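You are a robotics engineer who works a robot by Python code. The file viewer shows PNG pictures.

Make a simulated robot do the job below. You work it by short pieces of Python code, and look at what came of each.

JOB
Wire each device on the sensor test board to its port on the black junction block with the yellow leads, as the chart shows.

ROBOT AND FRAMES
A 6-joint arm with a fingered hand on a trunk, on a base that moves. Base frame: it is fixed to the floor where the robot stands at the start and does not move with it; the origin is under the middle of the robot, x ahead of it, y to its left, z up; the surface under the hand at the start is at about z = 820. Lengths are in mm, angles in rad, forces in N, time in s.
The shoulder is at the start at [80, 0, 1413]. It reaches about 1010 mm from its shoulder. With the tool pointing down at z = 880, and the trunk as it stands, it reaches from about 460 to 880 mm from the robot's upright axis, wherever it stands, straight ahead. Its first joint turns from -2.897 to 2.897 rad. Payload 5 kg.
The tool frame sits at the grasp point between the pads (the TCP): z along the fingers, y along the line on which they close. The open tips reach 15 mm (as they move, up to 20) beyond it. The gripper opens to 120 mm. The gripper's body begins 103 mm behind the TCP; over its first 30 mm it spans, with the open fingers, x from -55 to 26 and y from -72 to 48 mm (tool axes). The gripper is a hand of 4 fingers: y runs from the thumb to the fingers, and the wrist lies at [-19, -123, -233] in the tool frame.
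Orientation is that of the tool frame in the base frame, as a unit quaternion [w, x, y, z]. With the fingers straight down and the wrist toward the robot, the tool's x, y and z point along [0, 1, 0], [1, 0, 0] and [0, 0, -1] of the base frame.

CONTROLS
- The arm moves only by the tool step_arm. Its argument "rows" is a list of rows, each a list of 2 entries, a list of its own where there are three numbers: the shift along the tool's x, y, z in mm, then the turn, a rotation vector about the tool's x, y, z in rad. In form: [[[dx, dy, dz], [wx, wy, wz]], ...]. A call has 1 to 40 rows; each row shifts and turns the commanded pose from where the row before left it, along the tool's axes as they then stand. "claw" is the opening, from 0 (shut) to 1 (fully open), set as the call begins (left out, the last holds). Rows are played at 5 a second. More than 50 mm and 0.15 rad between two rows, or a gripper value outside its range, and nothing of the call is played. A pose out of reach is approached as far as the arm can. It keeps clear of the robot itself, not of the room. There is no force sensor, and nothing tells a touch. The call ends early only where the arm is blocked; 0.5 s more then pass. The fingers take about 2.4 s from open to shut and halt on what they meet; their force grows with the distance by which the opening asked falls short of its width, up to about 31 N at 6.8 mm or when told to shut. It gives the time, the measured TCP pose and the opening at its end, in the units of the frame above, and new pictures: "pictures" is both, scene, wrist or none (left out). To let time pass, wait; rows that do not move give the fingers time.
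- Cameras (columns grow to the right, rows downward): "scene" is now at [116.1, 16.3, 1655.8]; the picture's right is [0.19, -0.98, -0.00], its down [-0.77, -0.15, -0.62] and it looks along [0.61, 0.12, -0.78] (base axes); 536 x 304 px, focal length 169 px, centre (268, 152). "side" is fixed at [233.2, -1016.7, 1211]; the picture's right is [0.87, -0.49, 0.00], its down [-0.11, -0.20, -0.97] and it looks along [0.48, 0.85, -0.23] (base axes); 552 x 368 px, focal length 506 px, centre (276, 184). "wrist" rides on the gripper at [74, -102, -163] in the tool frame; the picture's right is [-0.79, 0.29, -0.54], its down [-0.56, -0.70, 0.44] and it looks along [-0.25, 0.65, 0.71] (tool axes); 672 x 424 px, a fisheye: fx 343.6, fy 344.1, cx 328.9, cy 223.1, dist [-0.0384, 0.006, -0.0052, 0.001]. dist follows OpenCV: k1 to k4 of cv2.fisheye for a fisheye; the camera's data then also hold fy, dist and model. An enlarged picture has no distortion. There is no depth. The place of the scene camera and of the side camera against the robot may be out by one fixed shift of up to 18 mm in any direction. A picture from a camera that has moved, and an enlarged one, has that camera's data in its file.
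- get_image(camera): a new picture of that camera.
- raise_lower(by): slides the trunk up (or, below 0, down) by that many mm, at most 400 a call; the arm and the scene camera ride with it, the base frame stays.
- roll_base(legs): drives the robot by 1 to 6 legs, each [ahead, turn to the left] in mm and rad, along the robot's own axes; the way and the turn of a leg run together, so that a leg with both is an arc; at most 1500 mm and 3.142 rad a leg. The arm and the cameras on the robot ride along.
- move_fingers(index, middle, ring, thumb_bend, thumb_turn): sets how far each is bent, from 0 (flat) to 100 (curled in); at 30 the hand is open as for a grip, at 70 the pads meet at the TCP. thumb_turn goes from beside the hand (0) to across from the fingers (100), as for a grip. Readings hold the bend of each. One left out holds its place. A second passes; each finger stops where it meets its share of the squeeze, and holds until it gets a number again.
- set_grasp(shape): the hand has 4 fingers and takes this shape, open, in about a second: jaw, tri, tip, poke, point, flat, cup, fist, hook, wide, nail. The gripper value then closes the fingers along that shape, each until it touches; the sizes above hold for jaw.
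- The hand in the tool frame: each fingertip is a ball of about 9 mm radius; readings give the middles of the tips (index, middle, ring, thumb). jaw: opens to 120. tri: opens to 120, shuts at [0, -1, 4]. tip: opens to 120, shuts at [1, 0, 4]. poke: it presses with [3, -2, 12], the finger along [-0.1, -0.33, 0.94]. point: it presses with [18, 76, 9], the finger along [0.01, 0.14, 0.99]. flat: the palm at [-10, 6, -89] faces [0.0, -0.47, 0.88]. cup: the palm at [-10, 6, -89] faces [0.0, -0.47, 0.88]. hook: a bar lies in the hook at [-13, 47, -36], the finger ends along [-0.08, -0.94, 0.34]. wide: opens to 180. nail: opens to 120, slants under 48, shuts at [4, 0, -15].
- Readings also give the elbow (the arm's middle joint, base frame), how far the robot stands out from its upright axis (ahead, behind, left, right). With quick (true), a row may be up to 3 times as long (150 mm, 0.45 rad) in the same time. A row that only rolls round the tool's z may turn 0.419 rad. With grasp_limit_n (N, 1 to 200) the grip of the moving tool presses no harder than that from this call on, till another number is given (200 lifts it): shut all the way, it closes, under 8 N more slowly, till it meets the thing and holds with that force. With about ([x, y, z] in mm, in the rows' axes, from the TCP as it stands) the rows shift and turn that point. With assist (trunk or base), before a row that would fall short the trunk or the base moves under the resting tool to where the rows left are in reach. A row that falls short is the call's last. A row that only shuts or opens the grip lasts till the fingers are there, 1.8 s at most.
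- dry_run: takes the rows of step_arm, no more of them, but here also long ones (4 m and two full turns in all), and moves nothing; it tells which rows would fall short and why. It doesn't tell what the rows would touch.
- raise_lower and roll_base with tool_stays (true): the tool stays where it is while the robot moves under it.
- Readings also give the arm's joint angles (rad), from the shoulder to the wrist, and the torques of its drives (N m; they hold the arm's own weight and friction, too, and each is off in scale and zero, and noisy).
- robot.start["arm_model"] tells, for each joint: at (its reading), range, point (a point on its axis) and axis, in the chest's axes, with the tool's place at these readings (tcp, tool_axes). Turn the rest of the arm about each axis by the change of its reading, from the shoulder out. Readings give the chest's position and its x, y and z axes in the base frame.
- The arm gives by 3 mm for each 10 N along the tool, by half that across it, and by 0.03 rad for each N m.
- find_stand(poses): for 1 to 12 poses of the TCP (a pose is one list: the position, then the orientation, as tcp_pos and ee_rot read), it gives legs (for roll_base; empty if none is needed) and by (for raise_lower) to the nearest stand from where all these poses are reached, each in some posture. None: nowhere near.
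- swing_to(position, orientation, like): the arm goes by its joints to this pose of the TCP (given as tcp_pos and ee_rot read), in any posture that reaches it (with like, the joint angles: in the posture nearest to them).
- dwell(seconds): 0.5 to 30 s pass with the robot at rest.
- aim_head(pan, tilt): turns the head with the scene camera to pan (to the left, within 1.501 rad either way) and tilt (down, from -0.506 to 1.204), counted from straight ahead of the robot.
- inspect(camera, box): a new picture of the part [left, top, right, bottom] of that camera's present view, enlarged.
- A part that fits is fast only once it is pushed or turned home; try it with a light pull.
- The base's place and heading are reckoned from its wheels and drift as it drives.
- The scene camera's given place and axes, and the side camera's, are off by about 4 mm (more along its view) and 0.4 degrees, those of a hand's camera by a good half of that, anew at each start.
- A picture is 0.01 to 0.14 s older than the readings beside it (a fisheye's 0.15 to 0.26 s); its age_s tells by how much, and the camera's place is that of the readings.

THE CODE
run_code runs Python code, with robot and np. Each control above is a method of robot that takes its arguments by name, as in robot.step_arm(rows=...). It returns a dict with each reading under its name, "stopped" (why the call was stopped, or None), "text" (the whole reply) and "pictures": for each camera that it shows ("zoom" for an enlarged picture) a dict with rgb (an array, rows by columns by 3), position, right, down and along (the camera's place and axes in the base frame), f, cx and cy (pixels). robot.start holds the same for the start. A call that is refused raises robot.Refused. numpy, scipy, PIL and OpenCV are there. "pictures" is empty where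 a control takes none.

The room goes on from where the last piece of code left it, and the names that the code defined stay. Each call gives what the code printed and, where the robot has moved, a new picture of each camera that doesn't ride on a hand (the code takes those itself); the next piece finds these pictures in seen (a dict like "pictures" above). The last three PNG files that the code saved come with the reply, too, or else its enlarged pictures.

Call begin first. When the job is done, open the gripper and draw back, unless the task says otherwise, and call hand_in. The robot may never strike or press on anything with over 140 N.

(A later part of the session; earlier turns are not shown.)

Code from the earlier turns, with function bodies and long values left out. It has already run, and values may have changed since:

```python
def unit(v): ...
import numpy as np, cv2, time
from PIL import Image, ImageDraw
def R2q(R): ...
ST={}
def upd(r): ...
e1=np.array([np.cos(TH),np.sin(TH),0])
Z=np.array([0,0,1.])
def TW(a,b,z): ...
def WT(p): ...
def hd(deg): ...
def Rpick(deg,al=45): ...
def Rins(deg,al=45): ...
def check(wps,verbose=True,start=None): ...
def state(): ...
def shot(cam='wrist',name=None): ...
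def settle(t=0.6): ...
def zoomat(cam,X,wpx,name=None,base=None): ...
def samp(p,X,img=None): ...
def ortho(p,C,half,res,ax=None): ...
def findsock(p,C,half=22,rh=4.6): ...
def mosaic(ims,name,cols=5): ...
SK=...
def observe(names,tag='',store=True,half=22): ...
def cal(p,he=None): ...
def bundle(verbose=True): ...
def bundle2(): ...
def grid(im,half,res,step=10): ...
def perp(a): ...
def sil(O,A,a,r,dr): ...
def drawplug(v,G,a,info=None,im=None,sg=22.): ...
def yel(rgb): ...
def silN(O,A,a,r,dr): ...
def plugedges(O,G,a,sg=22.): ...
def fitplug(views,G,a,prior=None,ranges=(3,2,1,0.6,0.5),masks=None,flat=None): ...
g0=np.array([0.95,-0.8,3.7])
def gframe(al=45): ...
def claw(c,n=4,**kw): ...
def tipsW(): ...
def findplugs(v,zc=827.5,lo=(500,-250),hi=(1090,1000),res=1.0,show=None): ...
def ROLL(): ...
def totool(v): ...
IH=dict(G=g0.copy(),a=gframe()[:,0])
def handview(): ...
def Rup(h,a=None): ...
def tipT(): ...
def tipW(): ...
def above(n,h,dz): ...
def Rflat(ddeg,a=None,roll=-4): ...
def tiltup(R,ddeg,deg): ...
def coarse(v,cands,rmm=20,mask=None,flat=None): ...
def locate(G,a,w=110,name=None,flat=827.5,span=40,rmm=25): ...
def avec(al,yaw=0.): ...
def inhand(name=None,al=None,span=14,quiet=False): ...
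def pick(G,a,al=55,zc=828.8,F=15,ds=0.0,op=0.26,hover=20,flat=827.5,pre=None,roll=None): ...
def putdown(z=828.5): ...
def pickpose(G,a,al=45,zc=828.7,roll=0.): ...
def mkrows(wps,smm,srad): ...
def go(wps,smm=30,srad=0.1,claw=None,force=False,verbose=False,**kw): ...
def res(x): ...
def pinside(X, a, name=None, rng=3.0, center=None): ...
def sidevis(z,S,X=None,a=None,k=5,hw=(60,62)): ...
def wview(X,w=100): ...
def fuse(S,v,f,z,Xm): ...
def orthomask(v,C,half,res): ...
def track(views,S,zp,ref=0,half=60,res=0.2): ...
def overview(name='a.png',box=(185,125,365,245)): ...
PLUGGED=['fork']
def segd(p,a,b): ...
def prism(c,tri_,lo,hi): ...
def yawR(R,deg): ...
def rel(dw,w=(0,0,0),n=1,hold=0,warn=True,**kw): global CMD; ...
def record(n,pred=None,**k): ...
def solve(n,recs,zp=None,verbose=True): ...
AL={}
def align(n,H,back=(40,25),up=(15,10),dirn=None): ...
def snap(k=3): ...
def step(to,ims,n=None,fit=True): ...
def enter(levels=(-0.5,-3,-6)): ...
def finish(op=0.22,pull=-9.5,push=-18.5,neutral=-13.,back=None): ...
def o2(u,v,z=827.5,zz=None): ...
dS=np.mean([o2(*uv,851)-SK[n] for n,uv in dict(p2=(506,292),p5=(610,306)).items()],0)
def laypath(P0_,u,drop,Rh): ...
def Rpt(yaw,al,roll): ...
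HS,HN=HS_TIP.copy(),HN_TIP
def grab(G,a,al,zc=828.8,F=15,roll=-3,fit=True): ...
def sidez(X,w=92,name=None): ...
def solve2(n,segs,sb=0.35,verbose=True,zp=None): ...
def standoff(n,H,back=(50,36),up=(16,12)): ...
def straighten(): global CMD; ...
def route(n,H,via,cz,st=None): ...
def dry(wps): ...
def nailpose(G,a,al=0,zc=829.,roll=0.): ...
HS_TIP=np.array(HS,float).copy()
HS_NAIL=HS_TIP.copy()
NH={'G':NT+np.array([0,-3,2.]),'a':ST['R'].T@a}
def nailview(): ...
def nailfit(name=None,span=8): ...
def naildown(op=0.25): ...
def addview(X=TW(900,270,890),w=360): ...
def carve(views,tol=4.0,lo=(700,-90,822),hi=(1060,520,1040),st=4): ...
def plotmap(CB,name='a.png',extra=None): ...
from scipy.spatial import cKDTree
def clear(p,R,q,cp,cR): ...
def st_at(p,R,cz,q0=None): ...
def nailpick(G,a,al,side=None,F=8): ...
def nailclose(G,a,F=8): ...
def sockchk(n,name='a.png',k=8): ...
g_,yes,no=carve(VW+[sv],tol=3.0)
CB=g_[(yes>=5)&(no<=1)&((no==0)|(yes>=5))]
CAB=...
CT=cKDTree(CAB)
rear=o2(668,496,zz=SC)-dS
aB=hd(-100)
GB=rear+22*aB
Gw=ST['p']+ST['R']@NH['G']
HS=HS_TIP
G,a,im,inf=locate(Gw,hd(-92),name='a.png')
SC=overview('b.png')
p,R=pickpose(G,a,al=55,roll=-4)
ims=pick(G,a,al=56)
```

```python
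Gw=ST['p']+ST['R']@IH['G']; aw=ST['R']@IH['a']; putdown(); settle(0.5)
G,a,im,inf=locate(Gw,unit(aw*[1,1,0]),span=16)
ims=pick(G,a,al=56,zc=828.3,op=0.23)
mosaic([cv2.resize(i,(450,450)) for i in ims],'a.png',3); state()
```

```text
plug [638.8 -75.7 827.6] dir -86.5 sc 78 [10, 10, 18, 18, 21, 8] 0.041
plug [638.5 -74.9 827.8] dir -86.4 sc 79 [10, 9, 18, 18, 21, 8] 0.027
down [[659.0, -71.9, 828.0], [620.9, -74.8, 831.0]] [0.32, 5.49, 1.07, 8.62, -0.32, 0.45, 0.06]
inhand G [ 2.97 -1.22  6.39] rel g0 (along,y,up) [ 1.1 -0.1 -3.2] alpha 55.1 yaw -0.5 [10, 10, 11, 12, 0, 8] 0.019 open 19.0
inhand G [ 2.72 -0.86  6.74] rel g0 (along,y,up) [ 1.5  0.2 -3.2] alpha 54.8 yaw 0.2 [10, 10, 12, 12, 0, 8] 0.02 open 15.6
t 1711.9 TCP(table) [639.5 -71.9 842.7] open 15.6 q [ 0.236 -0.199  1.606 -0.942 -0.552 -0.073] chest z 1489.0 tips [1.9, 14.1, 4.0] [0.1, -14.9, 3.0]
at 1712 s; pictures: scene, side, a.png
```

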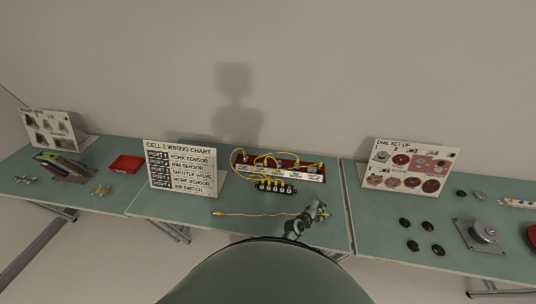

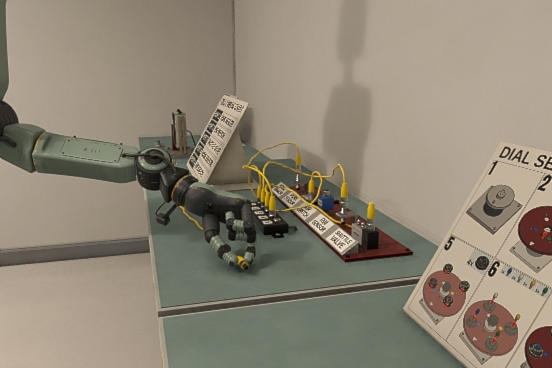

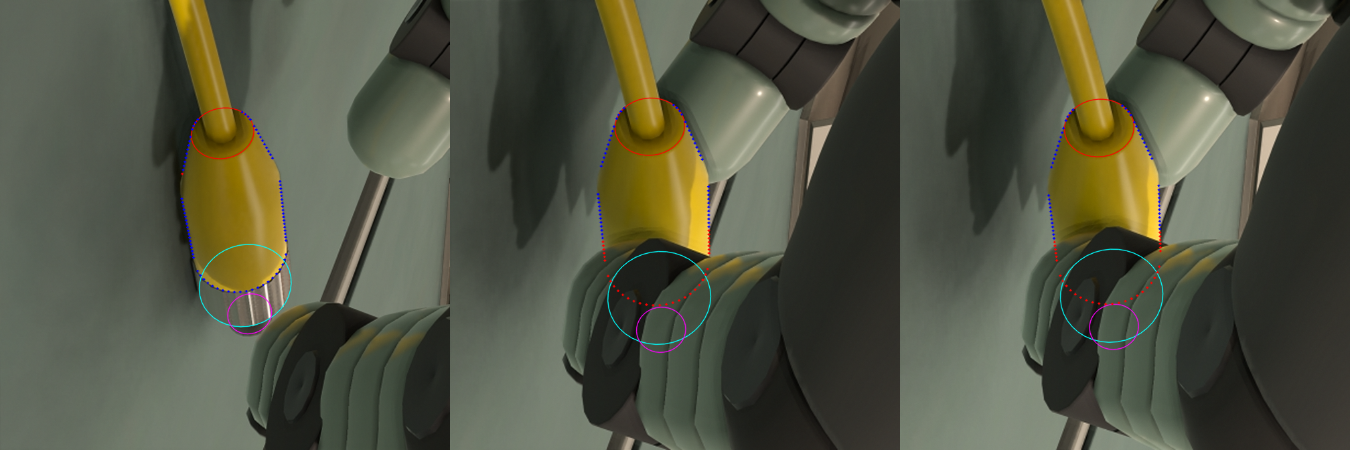

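```python
claw(0.0,n=6,grasp_limit_n=19); settle(1.5); inhand(span=4); state(); settle(3); inhand(span=4)
```

```text
inhand G [ 2.87 -0.81  6.86] rel g0 (along,y,up) [ 1.5  0.3 -3.4] alpha 54.8 yaw -0.0 [10, 10, 12, 12, 0, 8] 0.017 open 13.9
t 1714.7 TCP(table) [639.5 -71.9 842.7] open 13.9 q [ 0.236 -0.199  1.606 -0.942 -0.552 -0.073] chest z 1489.0 tips [1.9, 14.1, 4.0] [0.2, -13.4, 2.8]
inhand G [ 3.14 -0.76  7.32] rel g0 (along,y,up) [ 1.7  0.4 -3.9] alpha 54.8 yaw -3.0 [10, 10, 11, 12, 0, 8] 0.018 open 11.4
at 1718 s; pictures: scene, side, 2368_zoom.png, 2370_zoom.png
```

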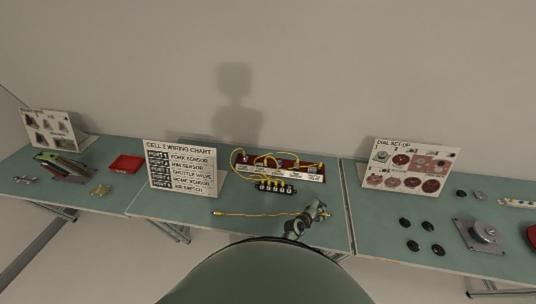

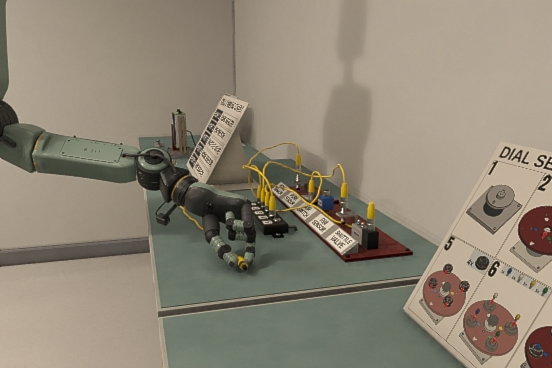

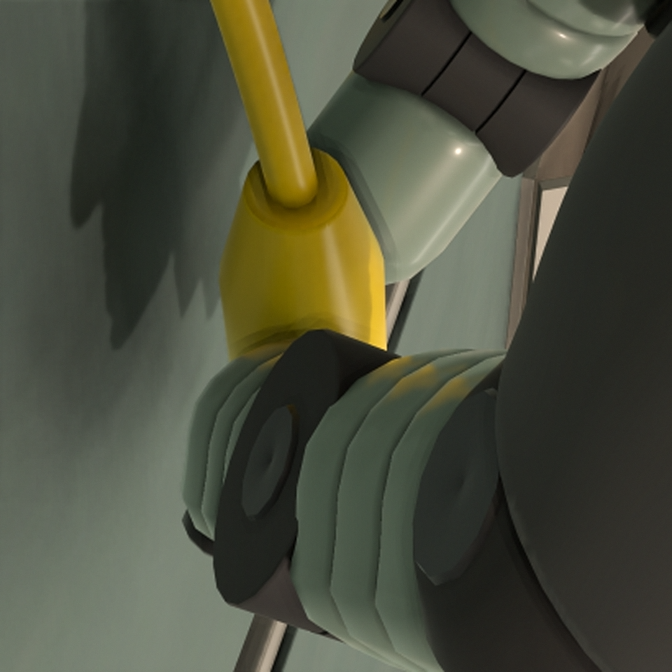

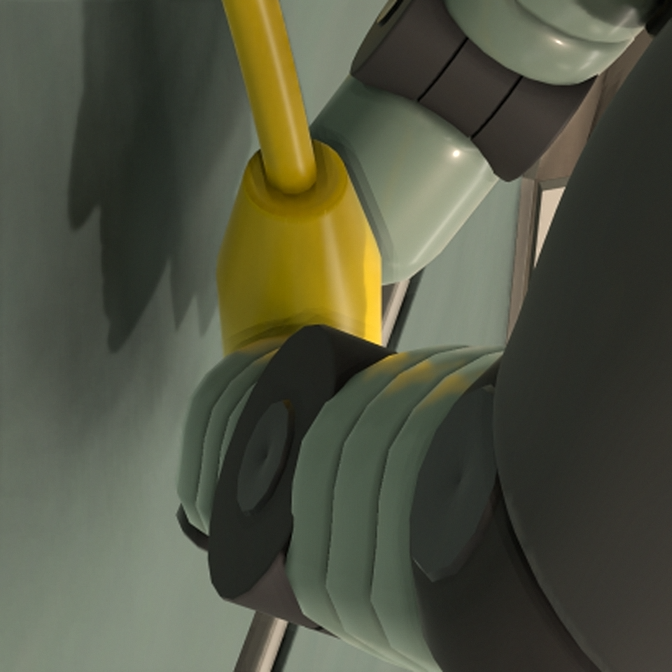

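```python
Gw=ST['p']+ST['R']@IH['G']; aw=ST['R']@IH['a']; putdown(); settle(0.5)
G,a,im,inf=locate(Gw,unit(aw*[1,1,0]),span=16)
ims=pick(G,a,al=56,zc=828.6,op=0.26,ds=2.2)
mosaic([cv2.resize(i,(450,450)) for i in ims],'a.png',3); state(); settle(3); inhand(span=4);
```

```text
plug [639.  -78.1 827.5] dir -87.6 sc 78 [10, 10, 18, 18, 21, 8] 0.041
plug [638.  -77.9 828.5] dir -87.7 sc 79 [10, 10, 18, 18, 21, 8] 0.03
down [[665.1, -80.1, 829.9], [614.1, -81.8, 830.9]] [0.81, 8.02, 0.8, 9.04, -0.36, 0.84, 0.08]
inhand G [ 5.77 -3.04  2.87] rel g0 (along,y,up) [-3.4 -2.  -3.7] alpha 55.2 yaw 1.1 [10, 10, 13, 14, 0, 8] 0.02 open 6.9
inhand G [ 5.73 -2.73  2.89] rel g0 (along,y,up) [-3.4 -1.7 -3.6] alpha 54.9 yaw -0.1 [10, 10, 13, 14, 0, 8] 0.023 open 7.1
t 1735.8 TCP(table) [639.  -77.1 844.3] open 7.1 q [ 0.243 -0.188  1.6   -0.951 -0.569 -0.059] chest z 1489.0 tips [2.0, 11.7, 5.1] [0.8, -16.5, 3.9]
inhand G [ 5.75 -2.77  2.84] rel g0 (along,y,up) [-3.4 -1.7 -3.6] alpha 54.9 yaw -0.1 [10, 10, 13, 14, 0, 8] 0.022 open 7.1
at 1739 s; pictures: scene, side, a.png
```

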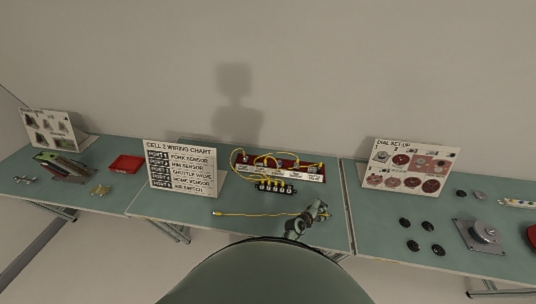

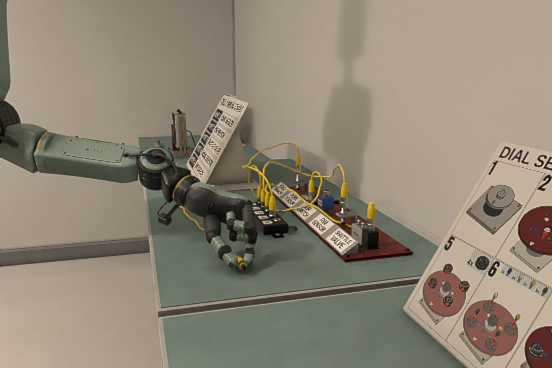

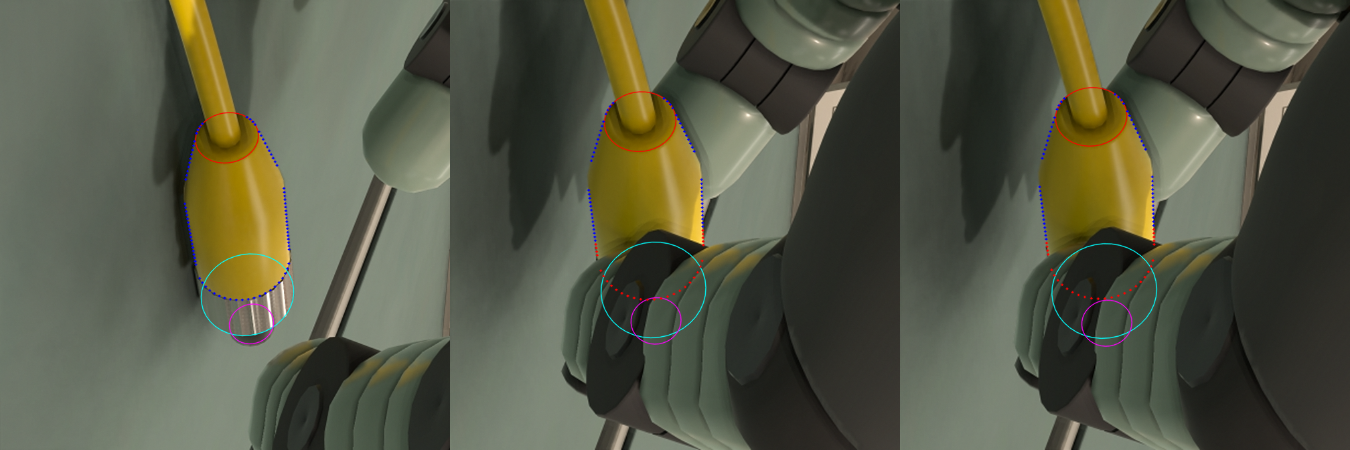

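```python
R=ST['R'].copy()
Rh=tiltup(Rflat(-90),-90,55); R1=tiltup(Rflat(-90),-90,22)
go([(TW(650,-65,950),R),(TW(660,-20,1130),R1)],smm=12,srad=0.05,verbose=True); settle(0.5); inhand(span=4)
upd(robot.raise_lower(by=1550-ST['cp'][2]))
go([(TW(655,30,1330),Rh)],smm=8,srad=0.04,verbose=True)
go([(TW(645,30,1405),Rh),(TW(640,10,1445),Rh),(TW(640,-75,1443),Rh)],smm=4,srad=0.04,verbose=True); settle(10); inhand(span=4); state()
out=[]
for k in range(3):
    z=sidez(TW(645,-45,850),w=60); out.append(z['rgb']); settle(0.5)
mosaic(out,'a.png',3); SC=overview('b.png')
```

```text
check: err 0.000 jump 0.07 |q6|min 0.61 margin [2.63 0.95 0.4  1.76 0.85 2.52] q [-0.11 -0.12  2.16 -1.11 -1.15 -0.49] {'table': (29, 'idx')}
inhand G [ 5.88 -2.57  3.12] rel g0 (along,y,up) [-3.3 -1.5 -3.8] alpha 53.9 yaw 0.1 [10, 10, 14, 14, 0, 5] 0.02 open 7.1
check: err 0.000 jump 0.08 |q6|min 1.07 margin [2.58 1.04 0.4  1.25 0.84 2.35] q [-0.29 -0.1   2.17 -1.61 -1.07 -0.66] {}
check: err 0.000 jump 0.07 |q6|min 0.89 margin [2.57 1.07 0.12 1.28 0.93 1.82] q [ 0.06  0.02  2.44 -1.09 -0.89 -1.18] {}
inhand G [ 6.22 -2.4   3.25] rel g0 (along,y,up) [-3.6 -1.3 -4. ] alpha 51.8 yaw -0.9 [10, 10, 15, 14, 0, 6] 0.022 open 7.5
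t 1772.6 TCP(table) [ 640.   -74.8 1443.7] open 7.5 q [ 0.059  0.019  2.443 -1.089 -0.887 -1.18 ] chest z 1549.4 tips [2.0, 11.7, 5.1] [0.1, -15.3, 3.1]
at 1774 s; pictures: scene, side, a.png, b.png
```

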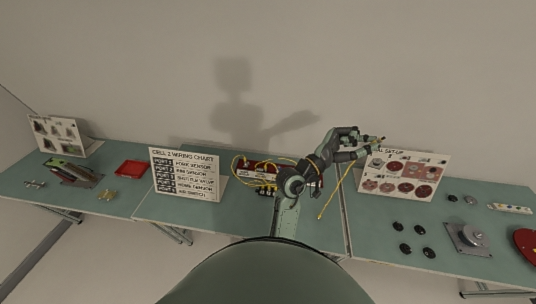

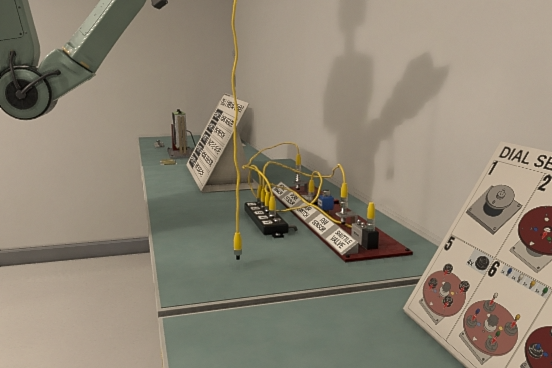

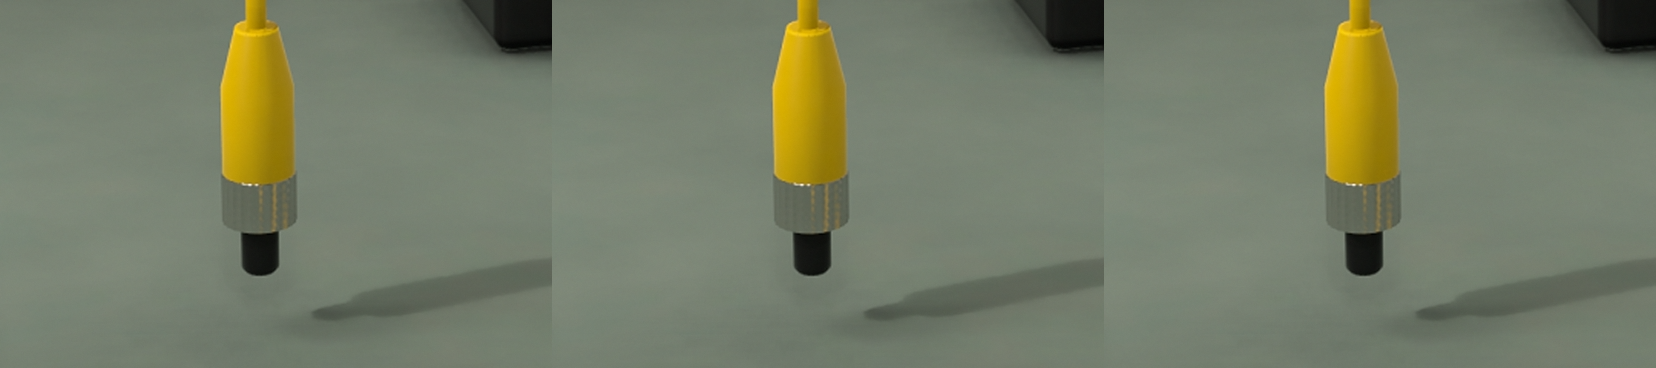

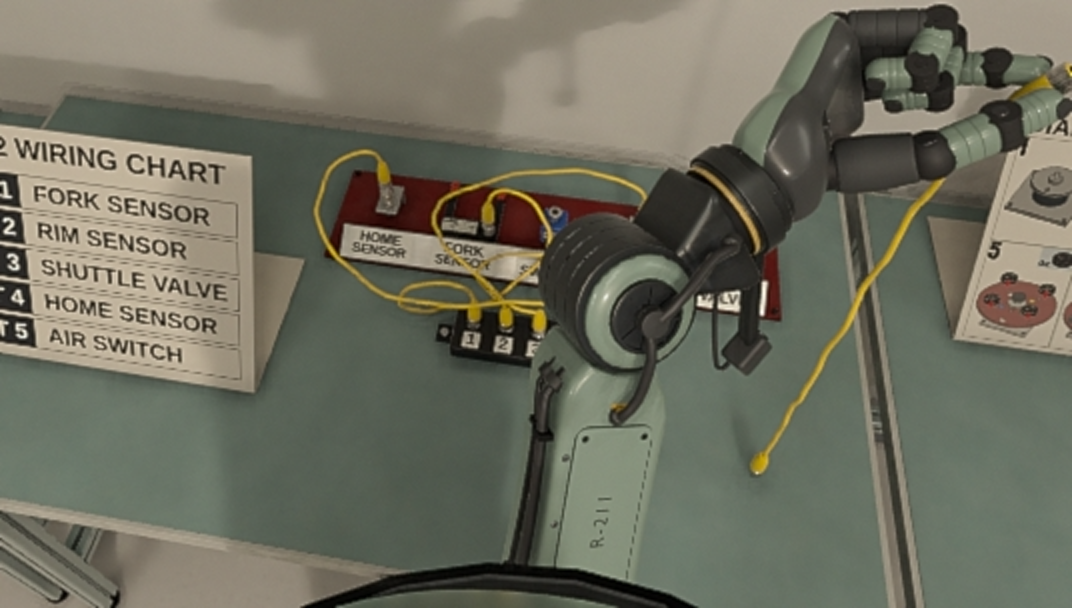

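```python
P0=ST['p'].copy()
go(laypath(P0,hd(56),11.5,Rh),smm=4,verbose=True); settle(0.8); inhand(span=4)
go([(TW(800,90,1285),Rpick(-90,58))],smm=10,srad=0.05,verbose=True); settle(0.5); inhand(span=4)
for H in (0,15,25,35,45,55):
    p,R=above('air',H,0); s=st_at(p-40*hd(H)+60*Z,R,1440,np.array([-0.2,0.4,1.4,-0.5,-1.1,1.4]))
    out=[]
    for nm,P in (('so',p-40*hd(H)+15*Z),('in',p+3*Z),('seat',p-13*Z)):
        C=np.array([WT(P+R@x[:3]) for x in HS]); d=CT.query(C)[0]-HS[:,3]; out.append((nm,[(HN[i],int(d[i])) for i in np.argsort(d)[:4] if d[i]<12]))
    # wrist-camera line of sight to the socket from the stand-off
    cam=WT(p-30*hd(H)+10*Z+R@np.array([74,-102,-163.])); L=np.linspace(WT(SK['air'])+[0,0,2],cam,80); 
    print(H,out,'los %.1f'%CT.query(L)[0].min())
SC=overview('a.png')
```

```text
check: err 0.000 jump 0.05 |q6|min 0.88 margin [2.49 1.15 0.14 1.21 0.86 1.87] q [-0.38  0.2   1.88 -1.65 -1.15 -0.68] {}
inhand G [ 6.43 -2.44  3.24] rel g0 (along,y,up) [-3.7 -1.4 -4.2] alpha 52.1 yaw -0.8 [10, 10, 15, 14, 0, 7] 0.025 open 7.8
check: err 0.000 jump 0.07 |q6|min 1.19 margin [2.48 1.38 0.61 1.27 0.41 2.32] q [-0.25  0.45  1.96 -0.93 -1.6  -0.58] {}
inhand G [ 7.06 -2.04  3.28] rel g0 (along,y,up) [-4.2 -0.9 -4.5] alpha 50.3 yaw -0.0 [10, 10, 17, 14, 0, 5] 0.021 open 8.6
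0 [('so', []), ('in', [('thb', -2), ('thbIP', 11)]), ('seat', [('thb', -7), ('thbIP', 6)])] los 8.5
15 [('so', []), ('in', [('thb', -2)]), ('seat', [('thb', -6), ('palm2', 9)])] los 9.2
25 [('so', []), ('in', [('thb', 0), ('idxPIP', 4)]), ('seat', [('thb', -7)])] los 10.2
35 [('so', []), ('in', [('idxPIP', -1), ('thb', 2)]), ('seat', [('thb', -6), ('idxPIP', 6)])] los 11.7
45 [('so', [('idxPIP', 8)]), ('in', [('idxPIP', -7), ('thb', 4)]), ('seat', [('thb', -7), ('idxPIP', 0)])] los 12.6
55 [('so', [('idxPIP', -4)]), ('in', [('idxPIP', -10), ('thb', 6), ('ringP', 11)]), ('seat', [('thb', -5), ('idxPIP', -2), ('idxK', 6)])] los 13.8
at 1793 s; pictures: scene, side, a.png
```

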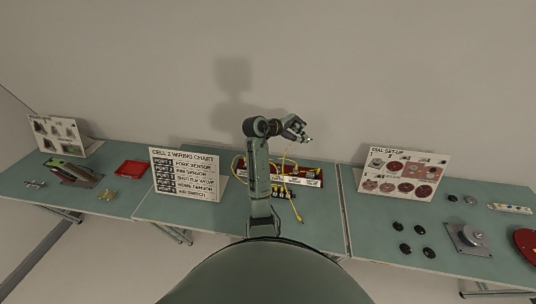

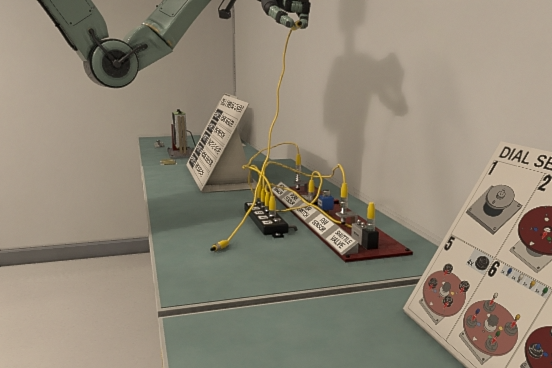

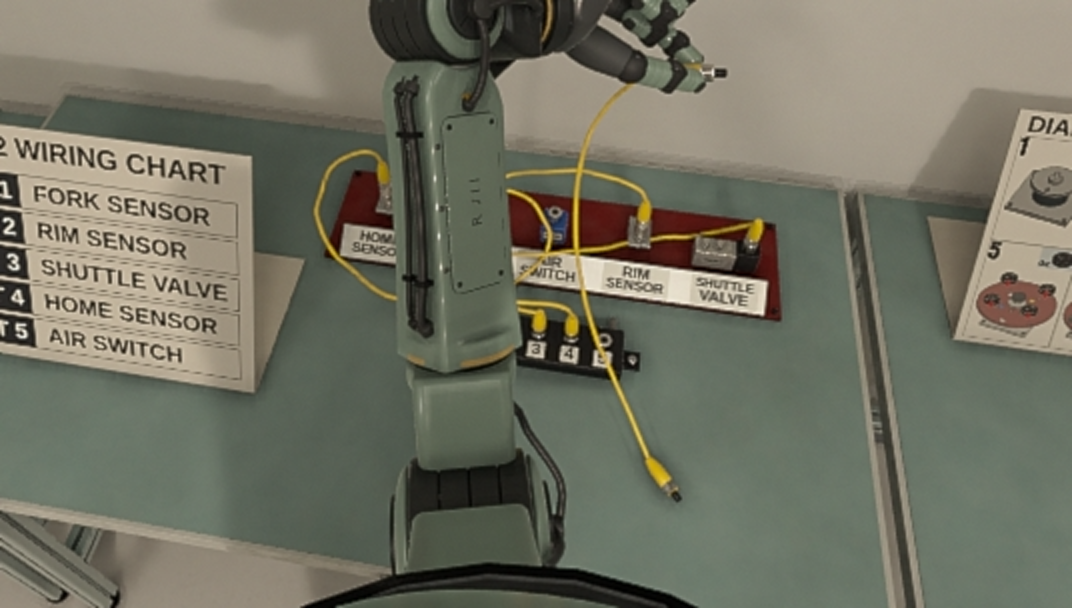

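```python
H=32
upd(robot.raise_lower(by=-40)); upd(robot.raise_lower(by=1440-ST['cp'][2],tool_stays=True))
go([(TW(860,110,1170),Rpick(-100,8))],smm=11,srad=0.055,verbose=True); settle(0.5); inhand(span=6)
go([(TW(880,150,1080),Rins(55,62))],smm=11,srad=0.055,verbose=True); settle(0.5); inhand(span=6)
p,Rp=above('air',H,50)
go([(p-45*hd(H)+30*Z,Rp),(p-45*hd(H),Rp)],smm=10,srad=0.05,verbose=True); settle(0.8); inhand('c.png',span=6)
Image.fromarray(shot('wrist')['rgb']).save('a.png'); sidez(TW(860,150,900),w=150,name='b.png'); state()
```

```text
check: err 0.000 jump 0.07 |q6|min 1.74 margin [2.63 1.47 0.57 1.98 0.12 2.33] q [ 0.03  0.69  1.82 -0.2  -1.87 -0.04] {}
inhand G [ 7.69 -2.15  3.6 ] rel g0 (along,y,up) [-4.6 -1.  -5. ] alpha 47.1 yaw -1.9 [10, 10, 17, 14, 0, 6] 0.022 open 7.5
check: err 0.000 jump 0.08 |q6|min 1.49 margin [2.77 1.49 0.72 2.69 0.16 2.32] q [ 0.09  0.43  1.85  0.04 -1.49  0.68] {}
inhand G [ 7.57 -2.57  3.57] rel g0 (along,y,up) [-4.6 -1.4 -4.8] alpha 46.5 yaw -0.3 [10, 10, 18, 13, 0, 7] 0.019 open 8.0
check: err 0.000 jump 0.13 |q6|min 1.03 margin [2.78 1.34 0.71 2.45 0.58 1.52] q [-0.09  0.19  1.72 -0.42 -1.03  1.48] {'cable': (27, 'idx')}
inhand G [ 7.31 -2.68  3.55] rel g0 (along,y,up) [-4.6 -1.5 -4.6] alpha 45.3 yaw 0.4 [10, 10, 17, 12, 0, 7] 0.021 open 8.2
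t 1808.7 TCP(table) [880.9 170.2 968.8] open 8.2 q [-0.091  0.188  1.719 -0.428 -1.031  1.489] chest z 1439.3 tips [1.4, 11.9, 5.7] [0.1, -14.6, 3.2]
at 1809 s; pictures: scene, side, c.png, a.png, b.png
```

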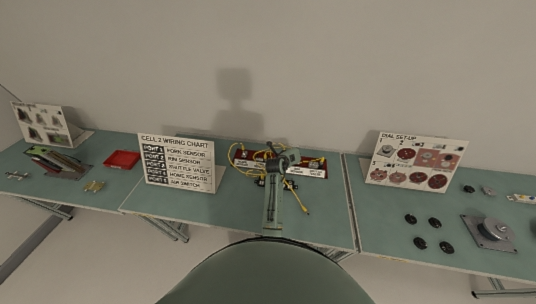

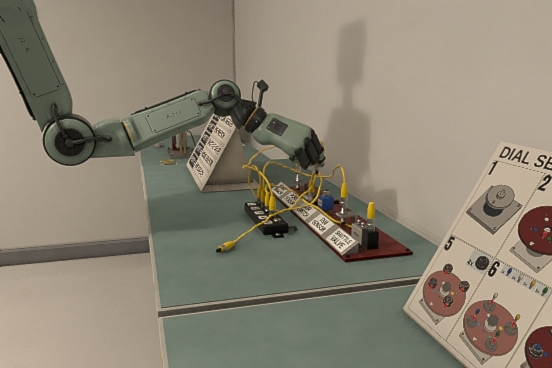

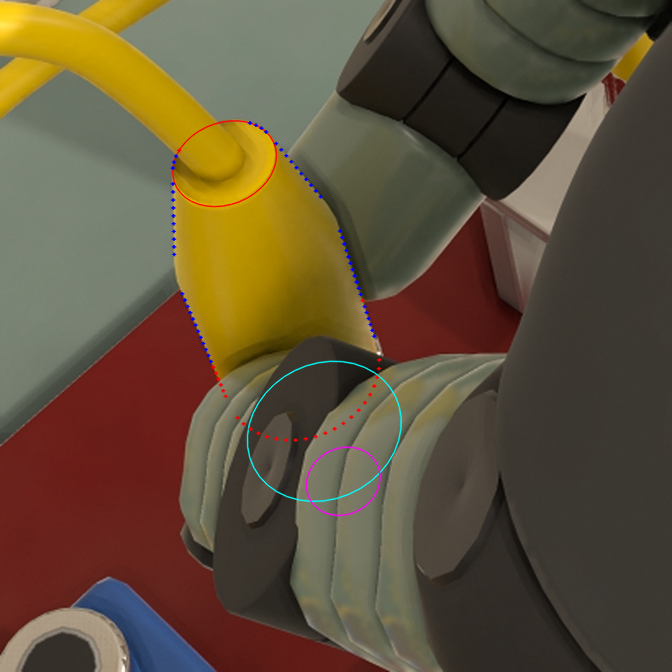

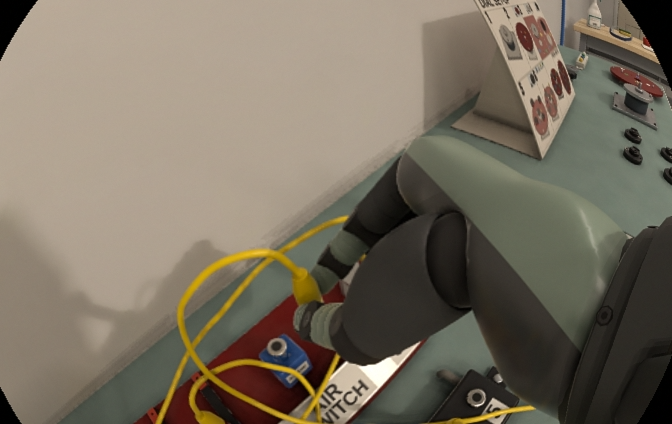

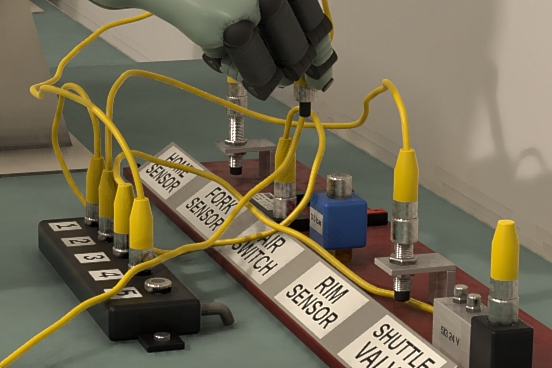

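```python
BIAS=np.array([0.15,0.8,0.55])
align('air',32,back=(42,29))
```

```text
0 tip-S [-32.99 -23.13  13.48] cmd [-33.4 -23.1  13.4] sock True side 0.86 res 0.02 feat 4 al 46.0 [10, 10, 18, 13, 0, 8] dtip [ 0.   0.  -0.1] axis [0.006 0.006]
1 tip-S [-21.69 -16.46   8.63] cmd [-22.4 -16.2   8.4] sock True side 0.83 res 0.06 feat 4 al 46.2 [10, 10, 18, 13, 0, 8] dtip [0.2 0.  0. ] axis [0.01  0.007]
2 tip-S [-0.75  0.22  3.22] cmd [-0.8  0.2  3.2] sock False side 0.85 res 0.07 feat 0 al 45.7 [10, 10, 18, 12, 0, 8] dtip [-0.2 -0.1  0.1] axis [-0.     0.007]
  bias [-0.08  0.71  0.58] depth 0.62 cost/obs 1.53
at 1816 s; pictures: scene, side, a.png
```

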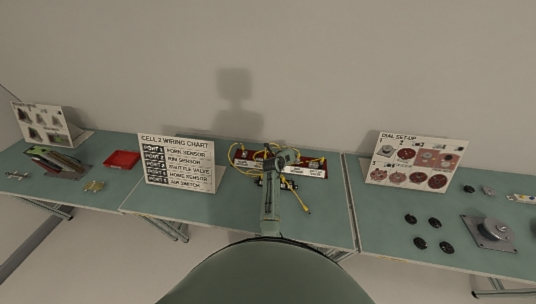

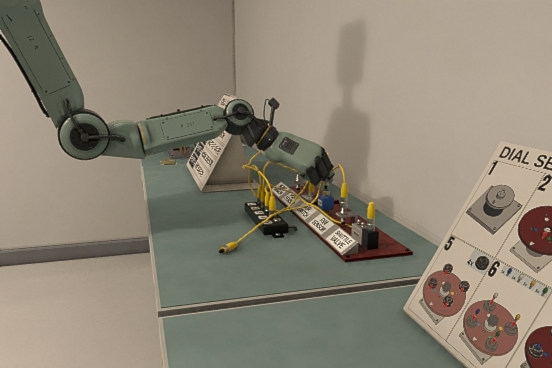

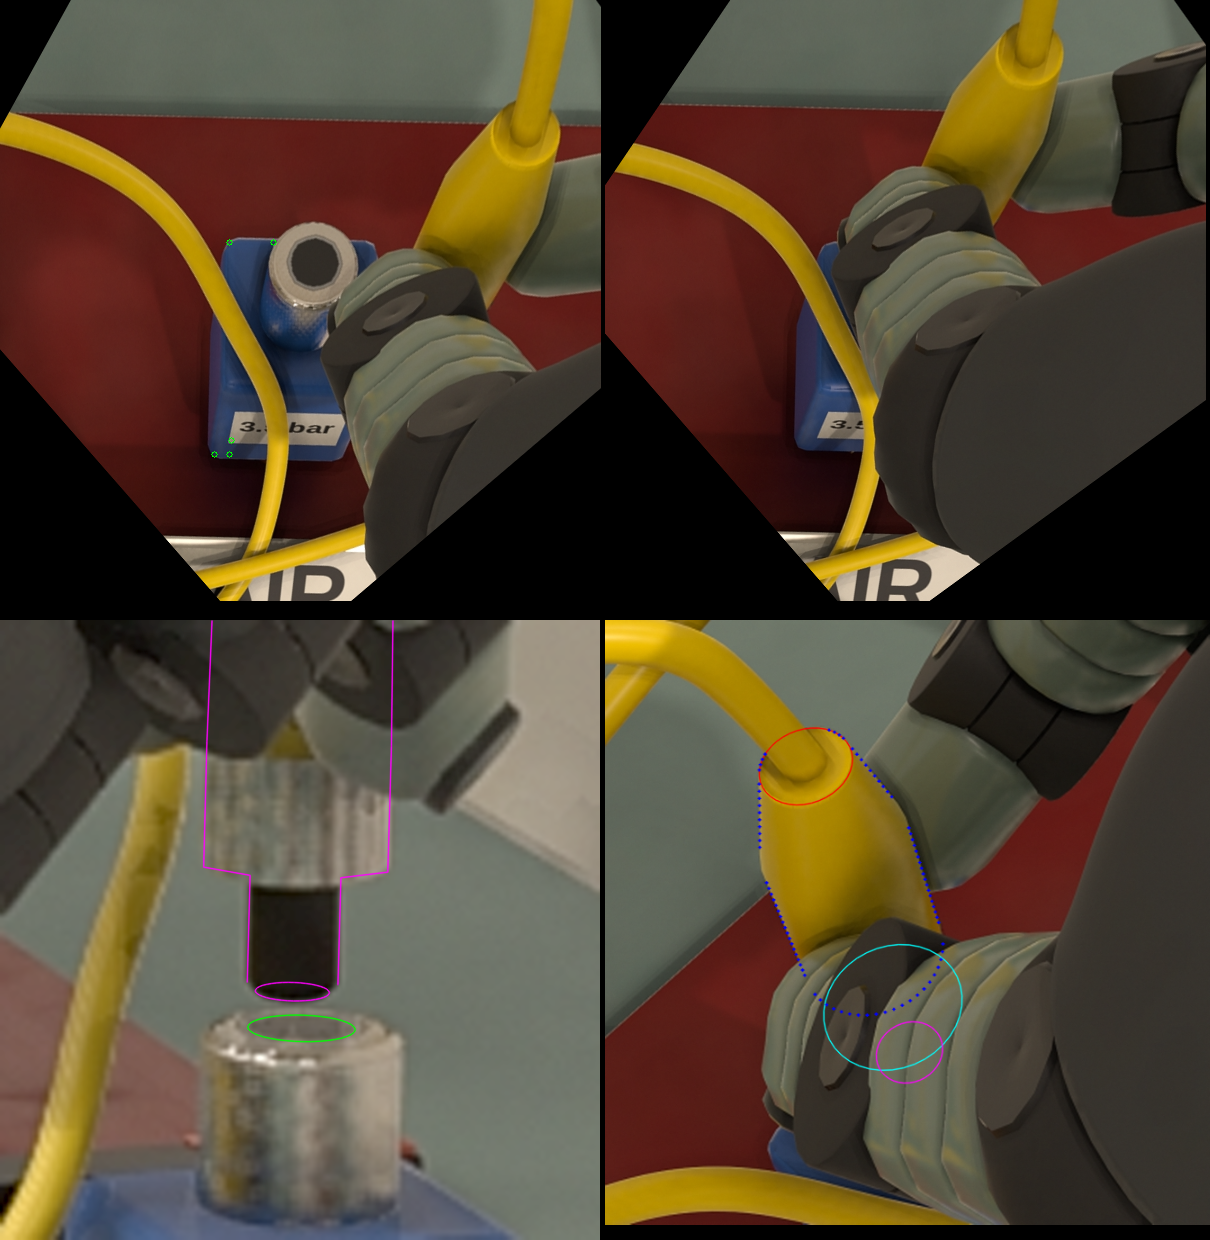

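```python
Ts=[]
for zp in (845,855,865):
    T,vis=solve('air',AL['recs'],zp=zp); Ts.append(T)
    if zp==855: mosaic(vis,'a.png',3)
```

```text
0 tip-S [-33.   -23.12  13.52] cmd [-33.4 -23.2  13.4] sock True side 0.86 res 0.02 feat 6 al 46.0 [10, 10, 18, 13, 0, 8] dtip [ 0.   0.  -0.1] axis [0.006 0.006]
1 tip-S [-21.68 -16.47   8.6 ] cmd [-22.4 -16.3   8.4] sock True side 0.83 res 0.02 feat 6 al 46.2 [10, 10, 18, 13, 0, 8] dtip [0.2 0.  0. ] axis [0.01  0.007]
2 tip-S [-0.78  0.15  3.23] cmd [-0.8  0.1  3.2] sock False side 0.85 res 0.07 feat 1 al 45.7 [10, 10, 18, 12, 0, 8] dtip [-0.2 -0.1  0.1] axis [-0.     0.007]
  bias [-0.08  0.71  0.59] depth 0.64 cost/obs 1.34
0 tip-S [-32.98 -23.12  13.5 ] cmd [-33.5 -23.2  13.4] sock True side 0.86 res 0.01 feat 6 al 46.0 [10, 10, 18, 13, 0, 8] dtip [ 0.   0.  -0.1] axis [0.006 0.006]
1 tip-S [-21.69 -16.47   8.61] cmd [-22.4 -16.3   8.4] sock True side 0.83 res 0.04 feat 6 al 46.2 [10, 10, 18, 13, 0, 8] dtip [0.2 0.  0. ] axis [0.01  0.007]
2 tip-S [-0.79  0.14  3.24] cmd [-0.8  0.1  3.2] sock False side 0.85 res 0.06 feat 1 al 45.7 [10, 10, 18, 12, 0, 8] dtip [-0.2 -0.1  0.1] axis [-0.     0.007]
  bias [-0.08  0.71  0.59] depth 0.64 cost/obs 1.26
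0 tip-S [-32.98 -23.14  13.51] cmd [-33.5 -23.2  13.4] sock True side 0.86 res 0.02 feat 3 al 46.0 [10, 10, 18, 13, 0, 8] dtip [ 0.   0.  -0.1] axis [0.006 0.006]
1 tip-S [-21.7  -16.46   8.61] cmd [-22.4 -16.3   8.4] sock True side 0.83 res 0.04 feat 3 al 46.2 [10, 10, 18, 13, 0, 8] dtip [0.2 0.  0. ] axis [0.01  0.007]
2 tip-S [-0.79  0.14  3.23] cmd [-0.8  0.1  3.2] sock False side 0.85 res 0.06 feat 1 al 45.7 [10, 10, 18, 12, 0, 8] dtip [-0.2 -0.1  0.1] axis [-0.     0.007]
  bias [-0.08  0.71  0.59] depth 0.64 cost/obs 0.93
at 1816 s; pictures: a.png
```

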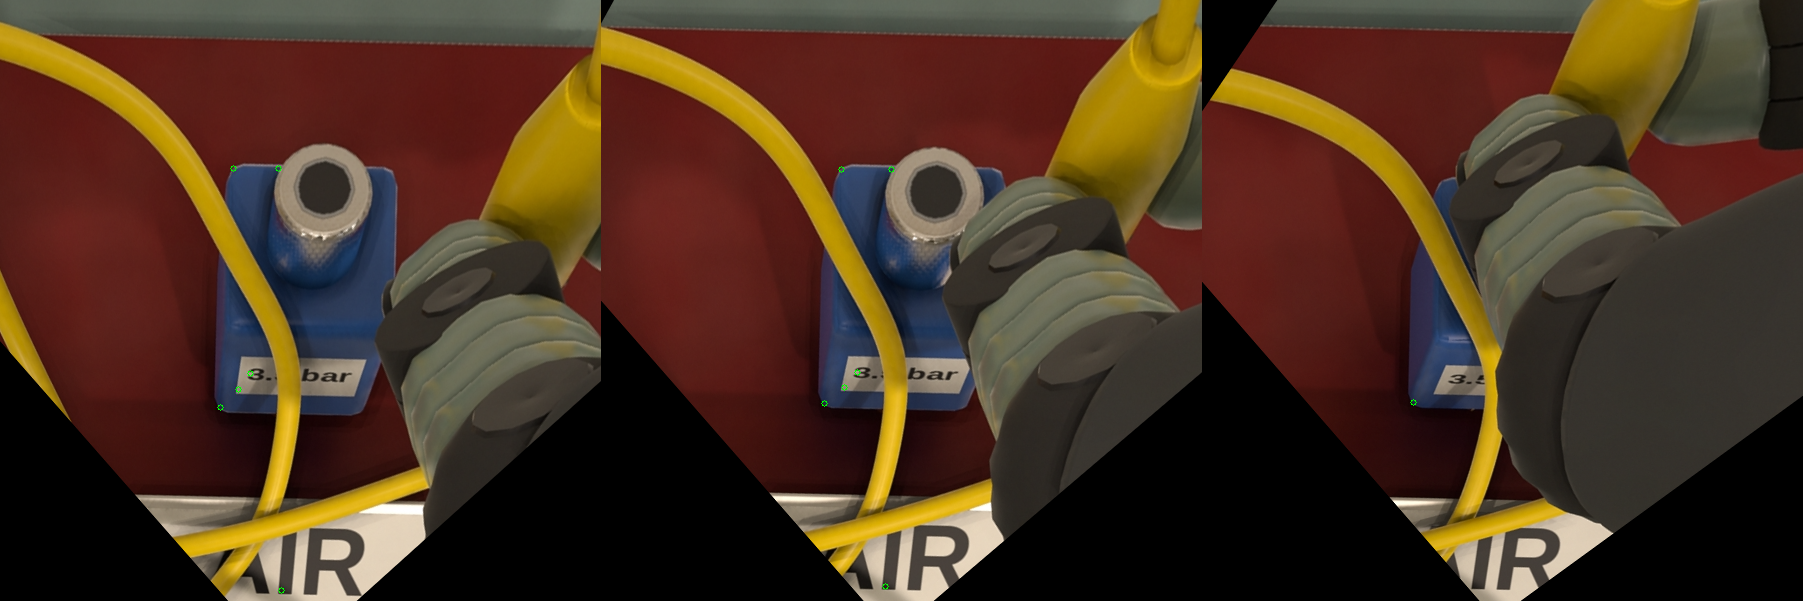

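```python
AL['T']=np.mean(Ts,0)
enter()
```

```text
cmd -0.5 dz read 0.8 tq [-0.4 -1.1 -0. ] ih [-4.3 -1.3 -5. ] al 45.7 yaw 0.3
cmd -3.0 dz read -1.9 tq [-1.4 -1.5 -0.6] ih [-4.7 -1.3 -5.1] al 45.2 yaw -0.5
cmd -6.0 dz read -4.2 tq [-2.3 -2.4 -0.8] ih [-5.1 -1.  -5.4] al 45.8 yaw -1.6
at 1821 s; pictures: scene, side, a.png
```

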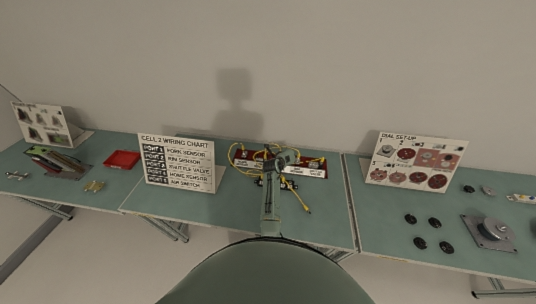

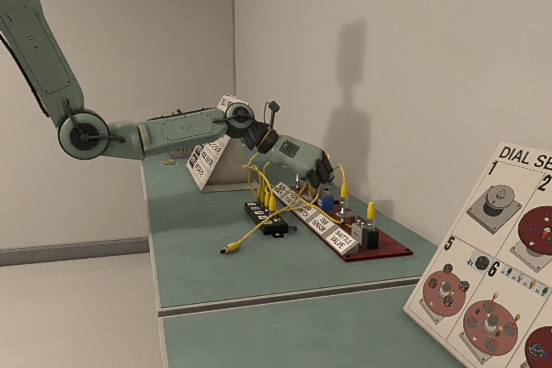

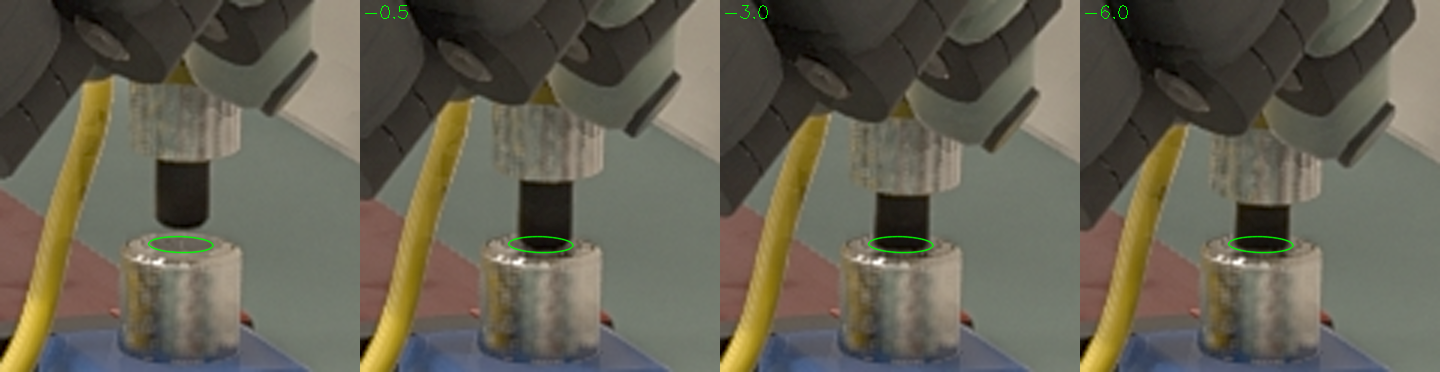

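```python
ims=[]
for l in (-10,-14,-17.5,-20.5):
    step(l,ims); d=gframe(IH['al']).T@(IH['G']-g0)
    if IH['al']<40 or d[2]<-6.4: break
mosaic(ims,'a.png',4)
```

```text
cmd -10.0 dz read -7.2 tq [-5.  -3.4 -1.5] ih [-5.3 -1.  -5.4] al 45.4 yaw -1.6
cmd -14.0 dz read -8.1 tq [-5.5 -4.6 -1.9] ih [-6.  -1.5 -6.1] al 43.3 yaw 0.1
cmd -17.5 dz read -8.2 tq [-8.5 -6.  -2.7] ih [-6.5 -1.6 -6.2] al 43.7 yaw -0.2
cmd -20.5 dz read -12.3 tq [-7.1 -5.6 -2.2] ih [-6.5 -1.7 -6.1] al 44.6 yaw 0.4
at 1827 s; pictures: scene, side, a.png
```

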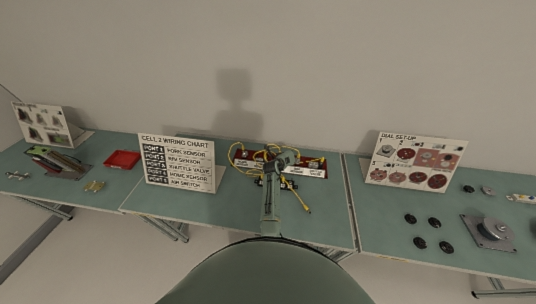

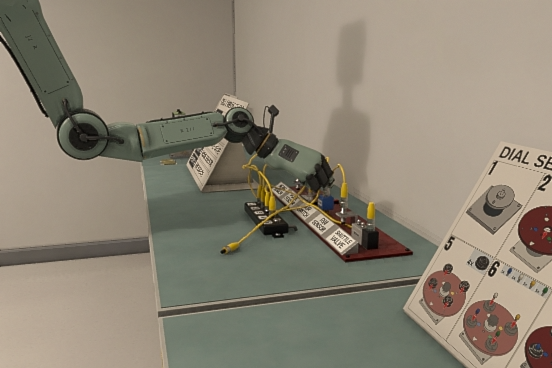

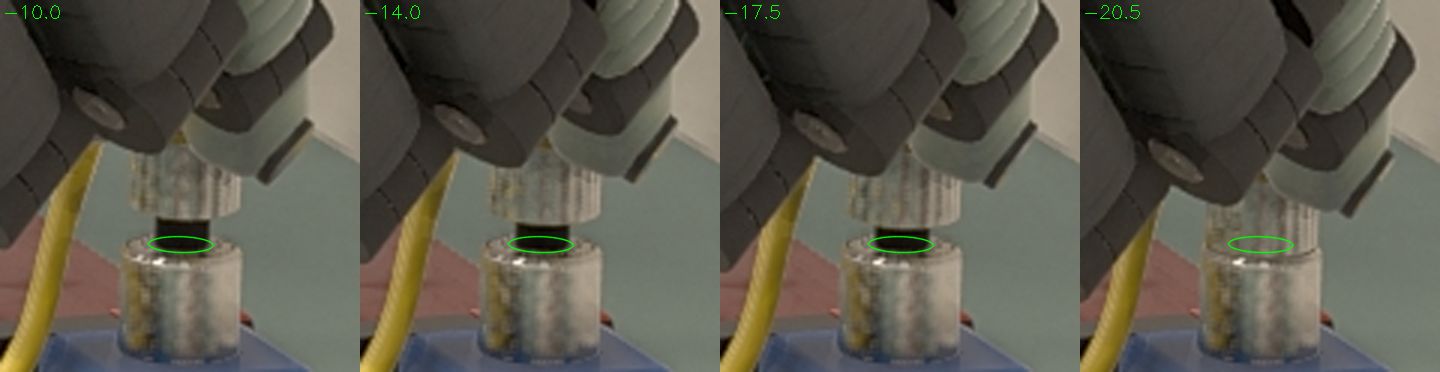

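```python
finish(op=0.2,pull=-10.5,push=-20,neutral=-13.5)
Image.fromarray(shot('wrist')['rgb']).save('b.png'); sidez(TW(860,150,920),w=170,name='c.png'); state()
```

```text
cmd -10.5 dz read -10.7 tq [2.4 1.5 0.9] ih [-4.4 -1.8 -5.5] al 45.2 yaw 0.6
cmd -20.0 dz read -11.4 tq [-5.5 -5.1 -2. ] ih [-5.5 -2.  -6. ] al 44.2 yaw -0.1
cmd -13.5 dz read -12.2 tq [-1.2 -2.2 -0.4] ih [-5.5 -2.  -6. ] al 44.2 yaw -0.1
t 1839.9 TCP(table) [866.2 161.2 978.9] open 24.7 q [-0.061  0.154  1.794 -0.367 -1.052  1.445] chest z 1438.7 tips [0.8, 21.4, 5.2] [0.6, -21.9, 3.1]
at 1840 s; pictures: scene, side, a.png, b.png, c.png
```

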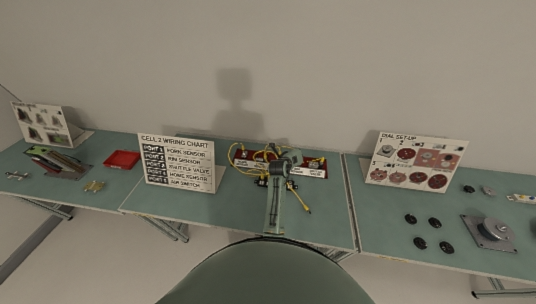

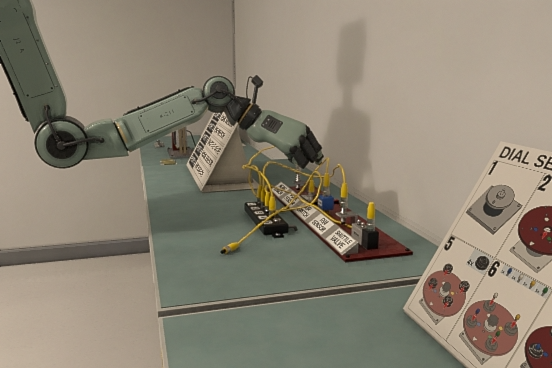

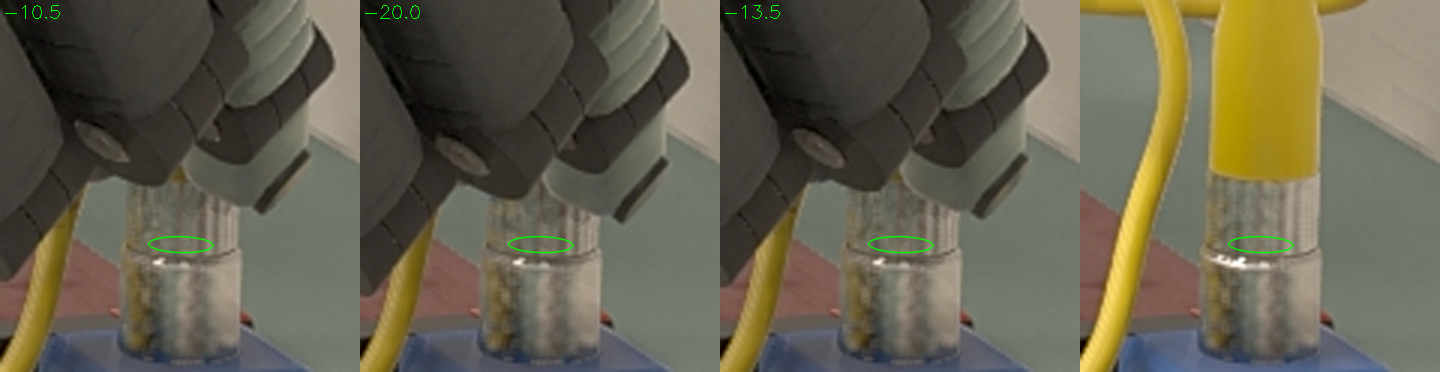

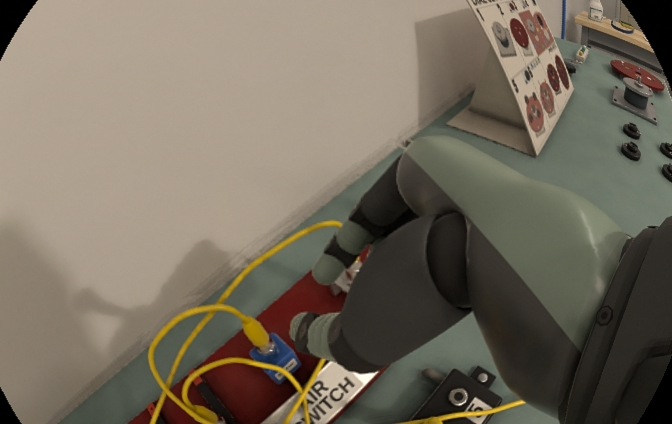

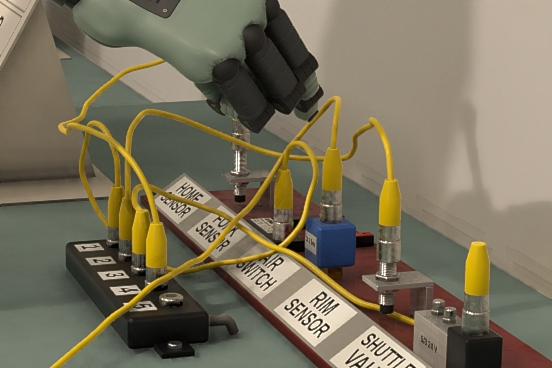

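```python
rel(100*Z-20*e1,n=6)
upd(robot.raise_lower(by=50))
go([(TW(760,-100,1120),Rpick(-100,0))],verbose=True)
SC=overview('a.png'); print(PLUGGED); state()
```

```text
check: err 0.000 jump 0.13 |q6|min 1.35 margin [2.3  1.37 0.49 2.6  0.28 1.79] q [ 0.56  0.48  1.86  0.24 -1.73 -0.29] {}
['fork', 'p1', 'rim', 'p2', 'shut', 'p3', 'home', 'p4', 'air']
t 1845.7 TCP(table) [ 759.8 -100.7 1121.1] open 24.7 q [ 0.562  0.482  1.861  0.241 -1.731 -0.291] chest z 1487.5 tips [0.8, 21.4, 5.2] [0.6, -21.9, 3.1]
at 1846 s; pictures: scene, side, a.png
```

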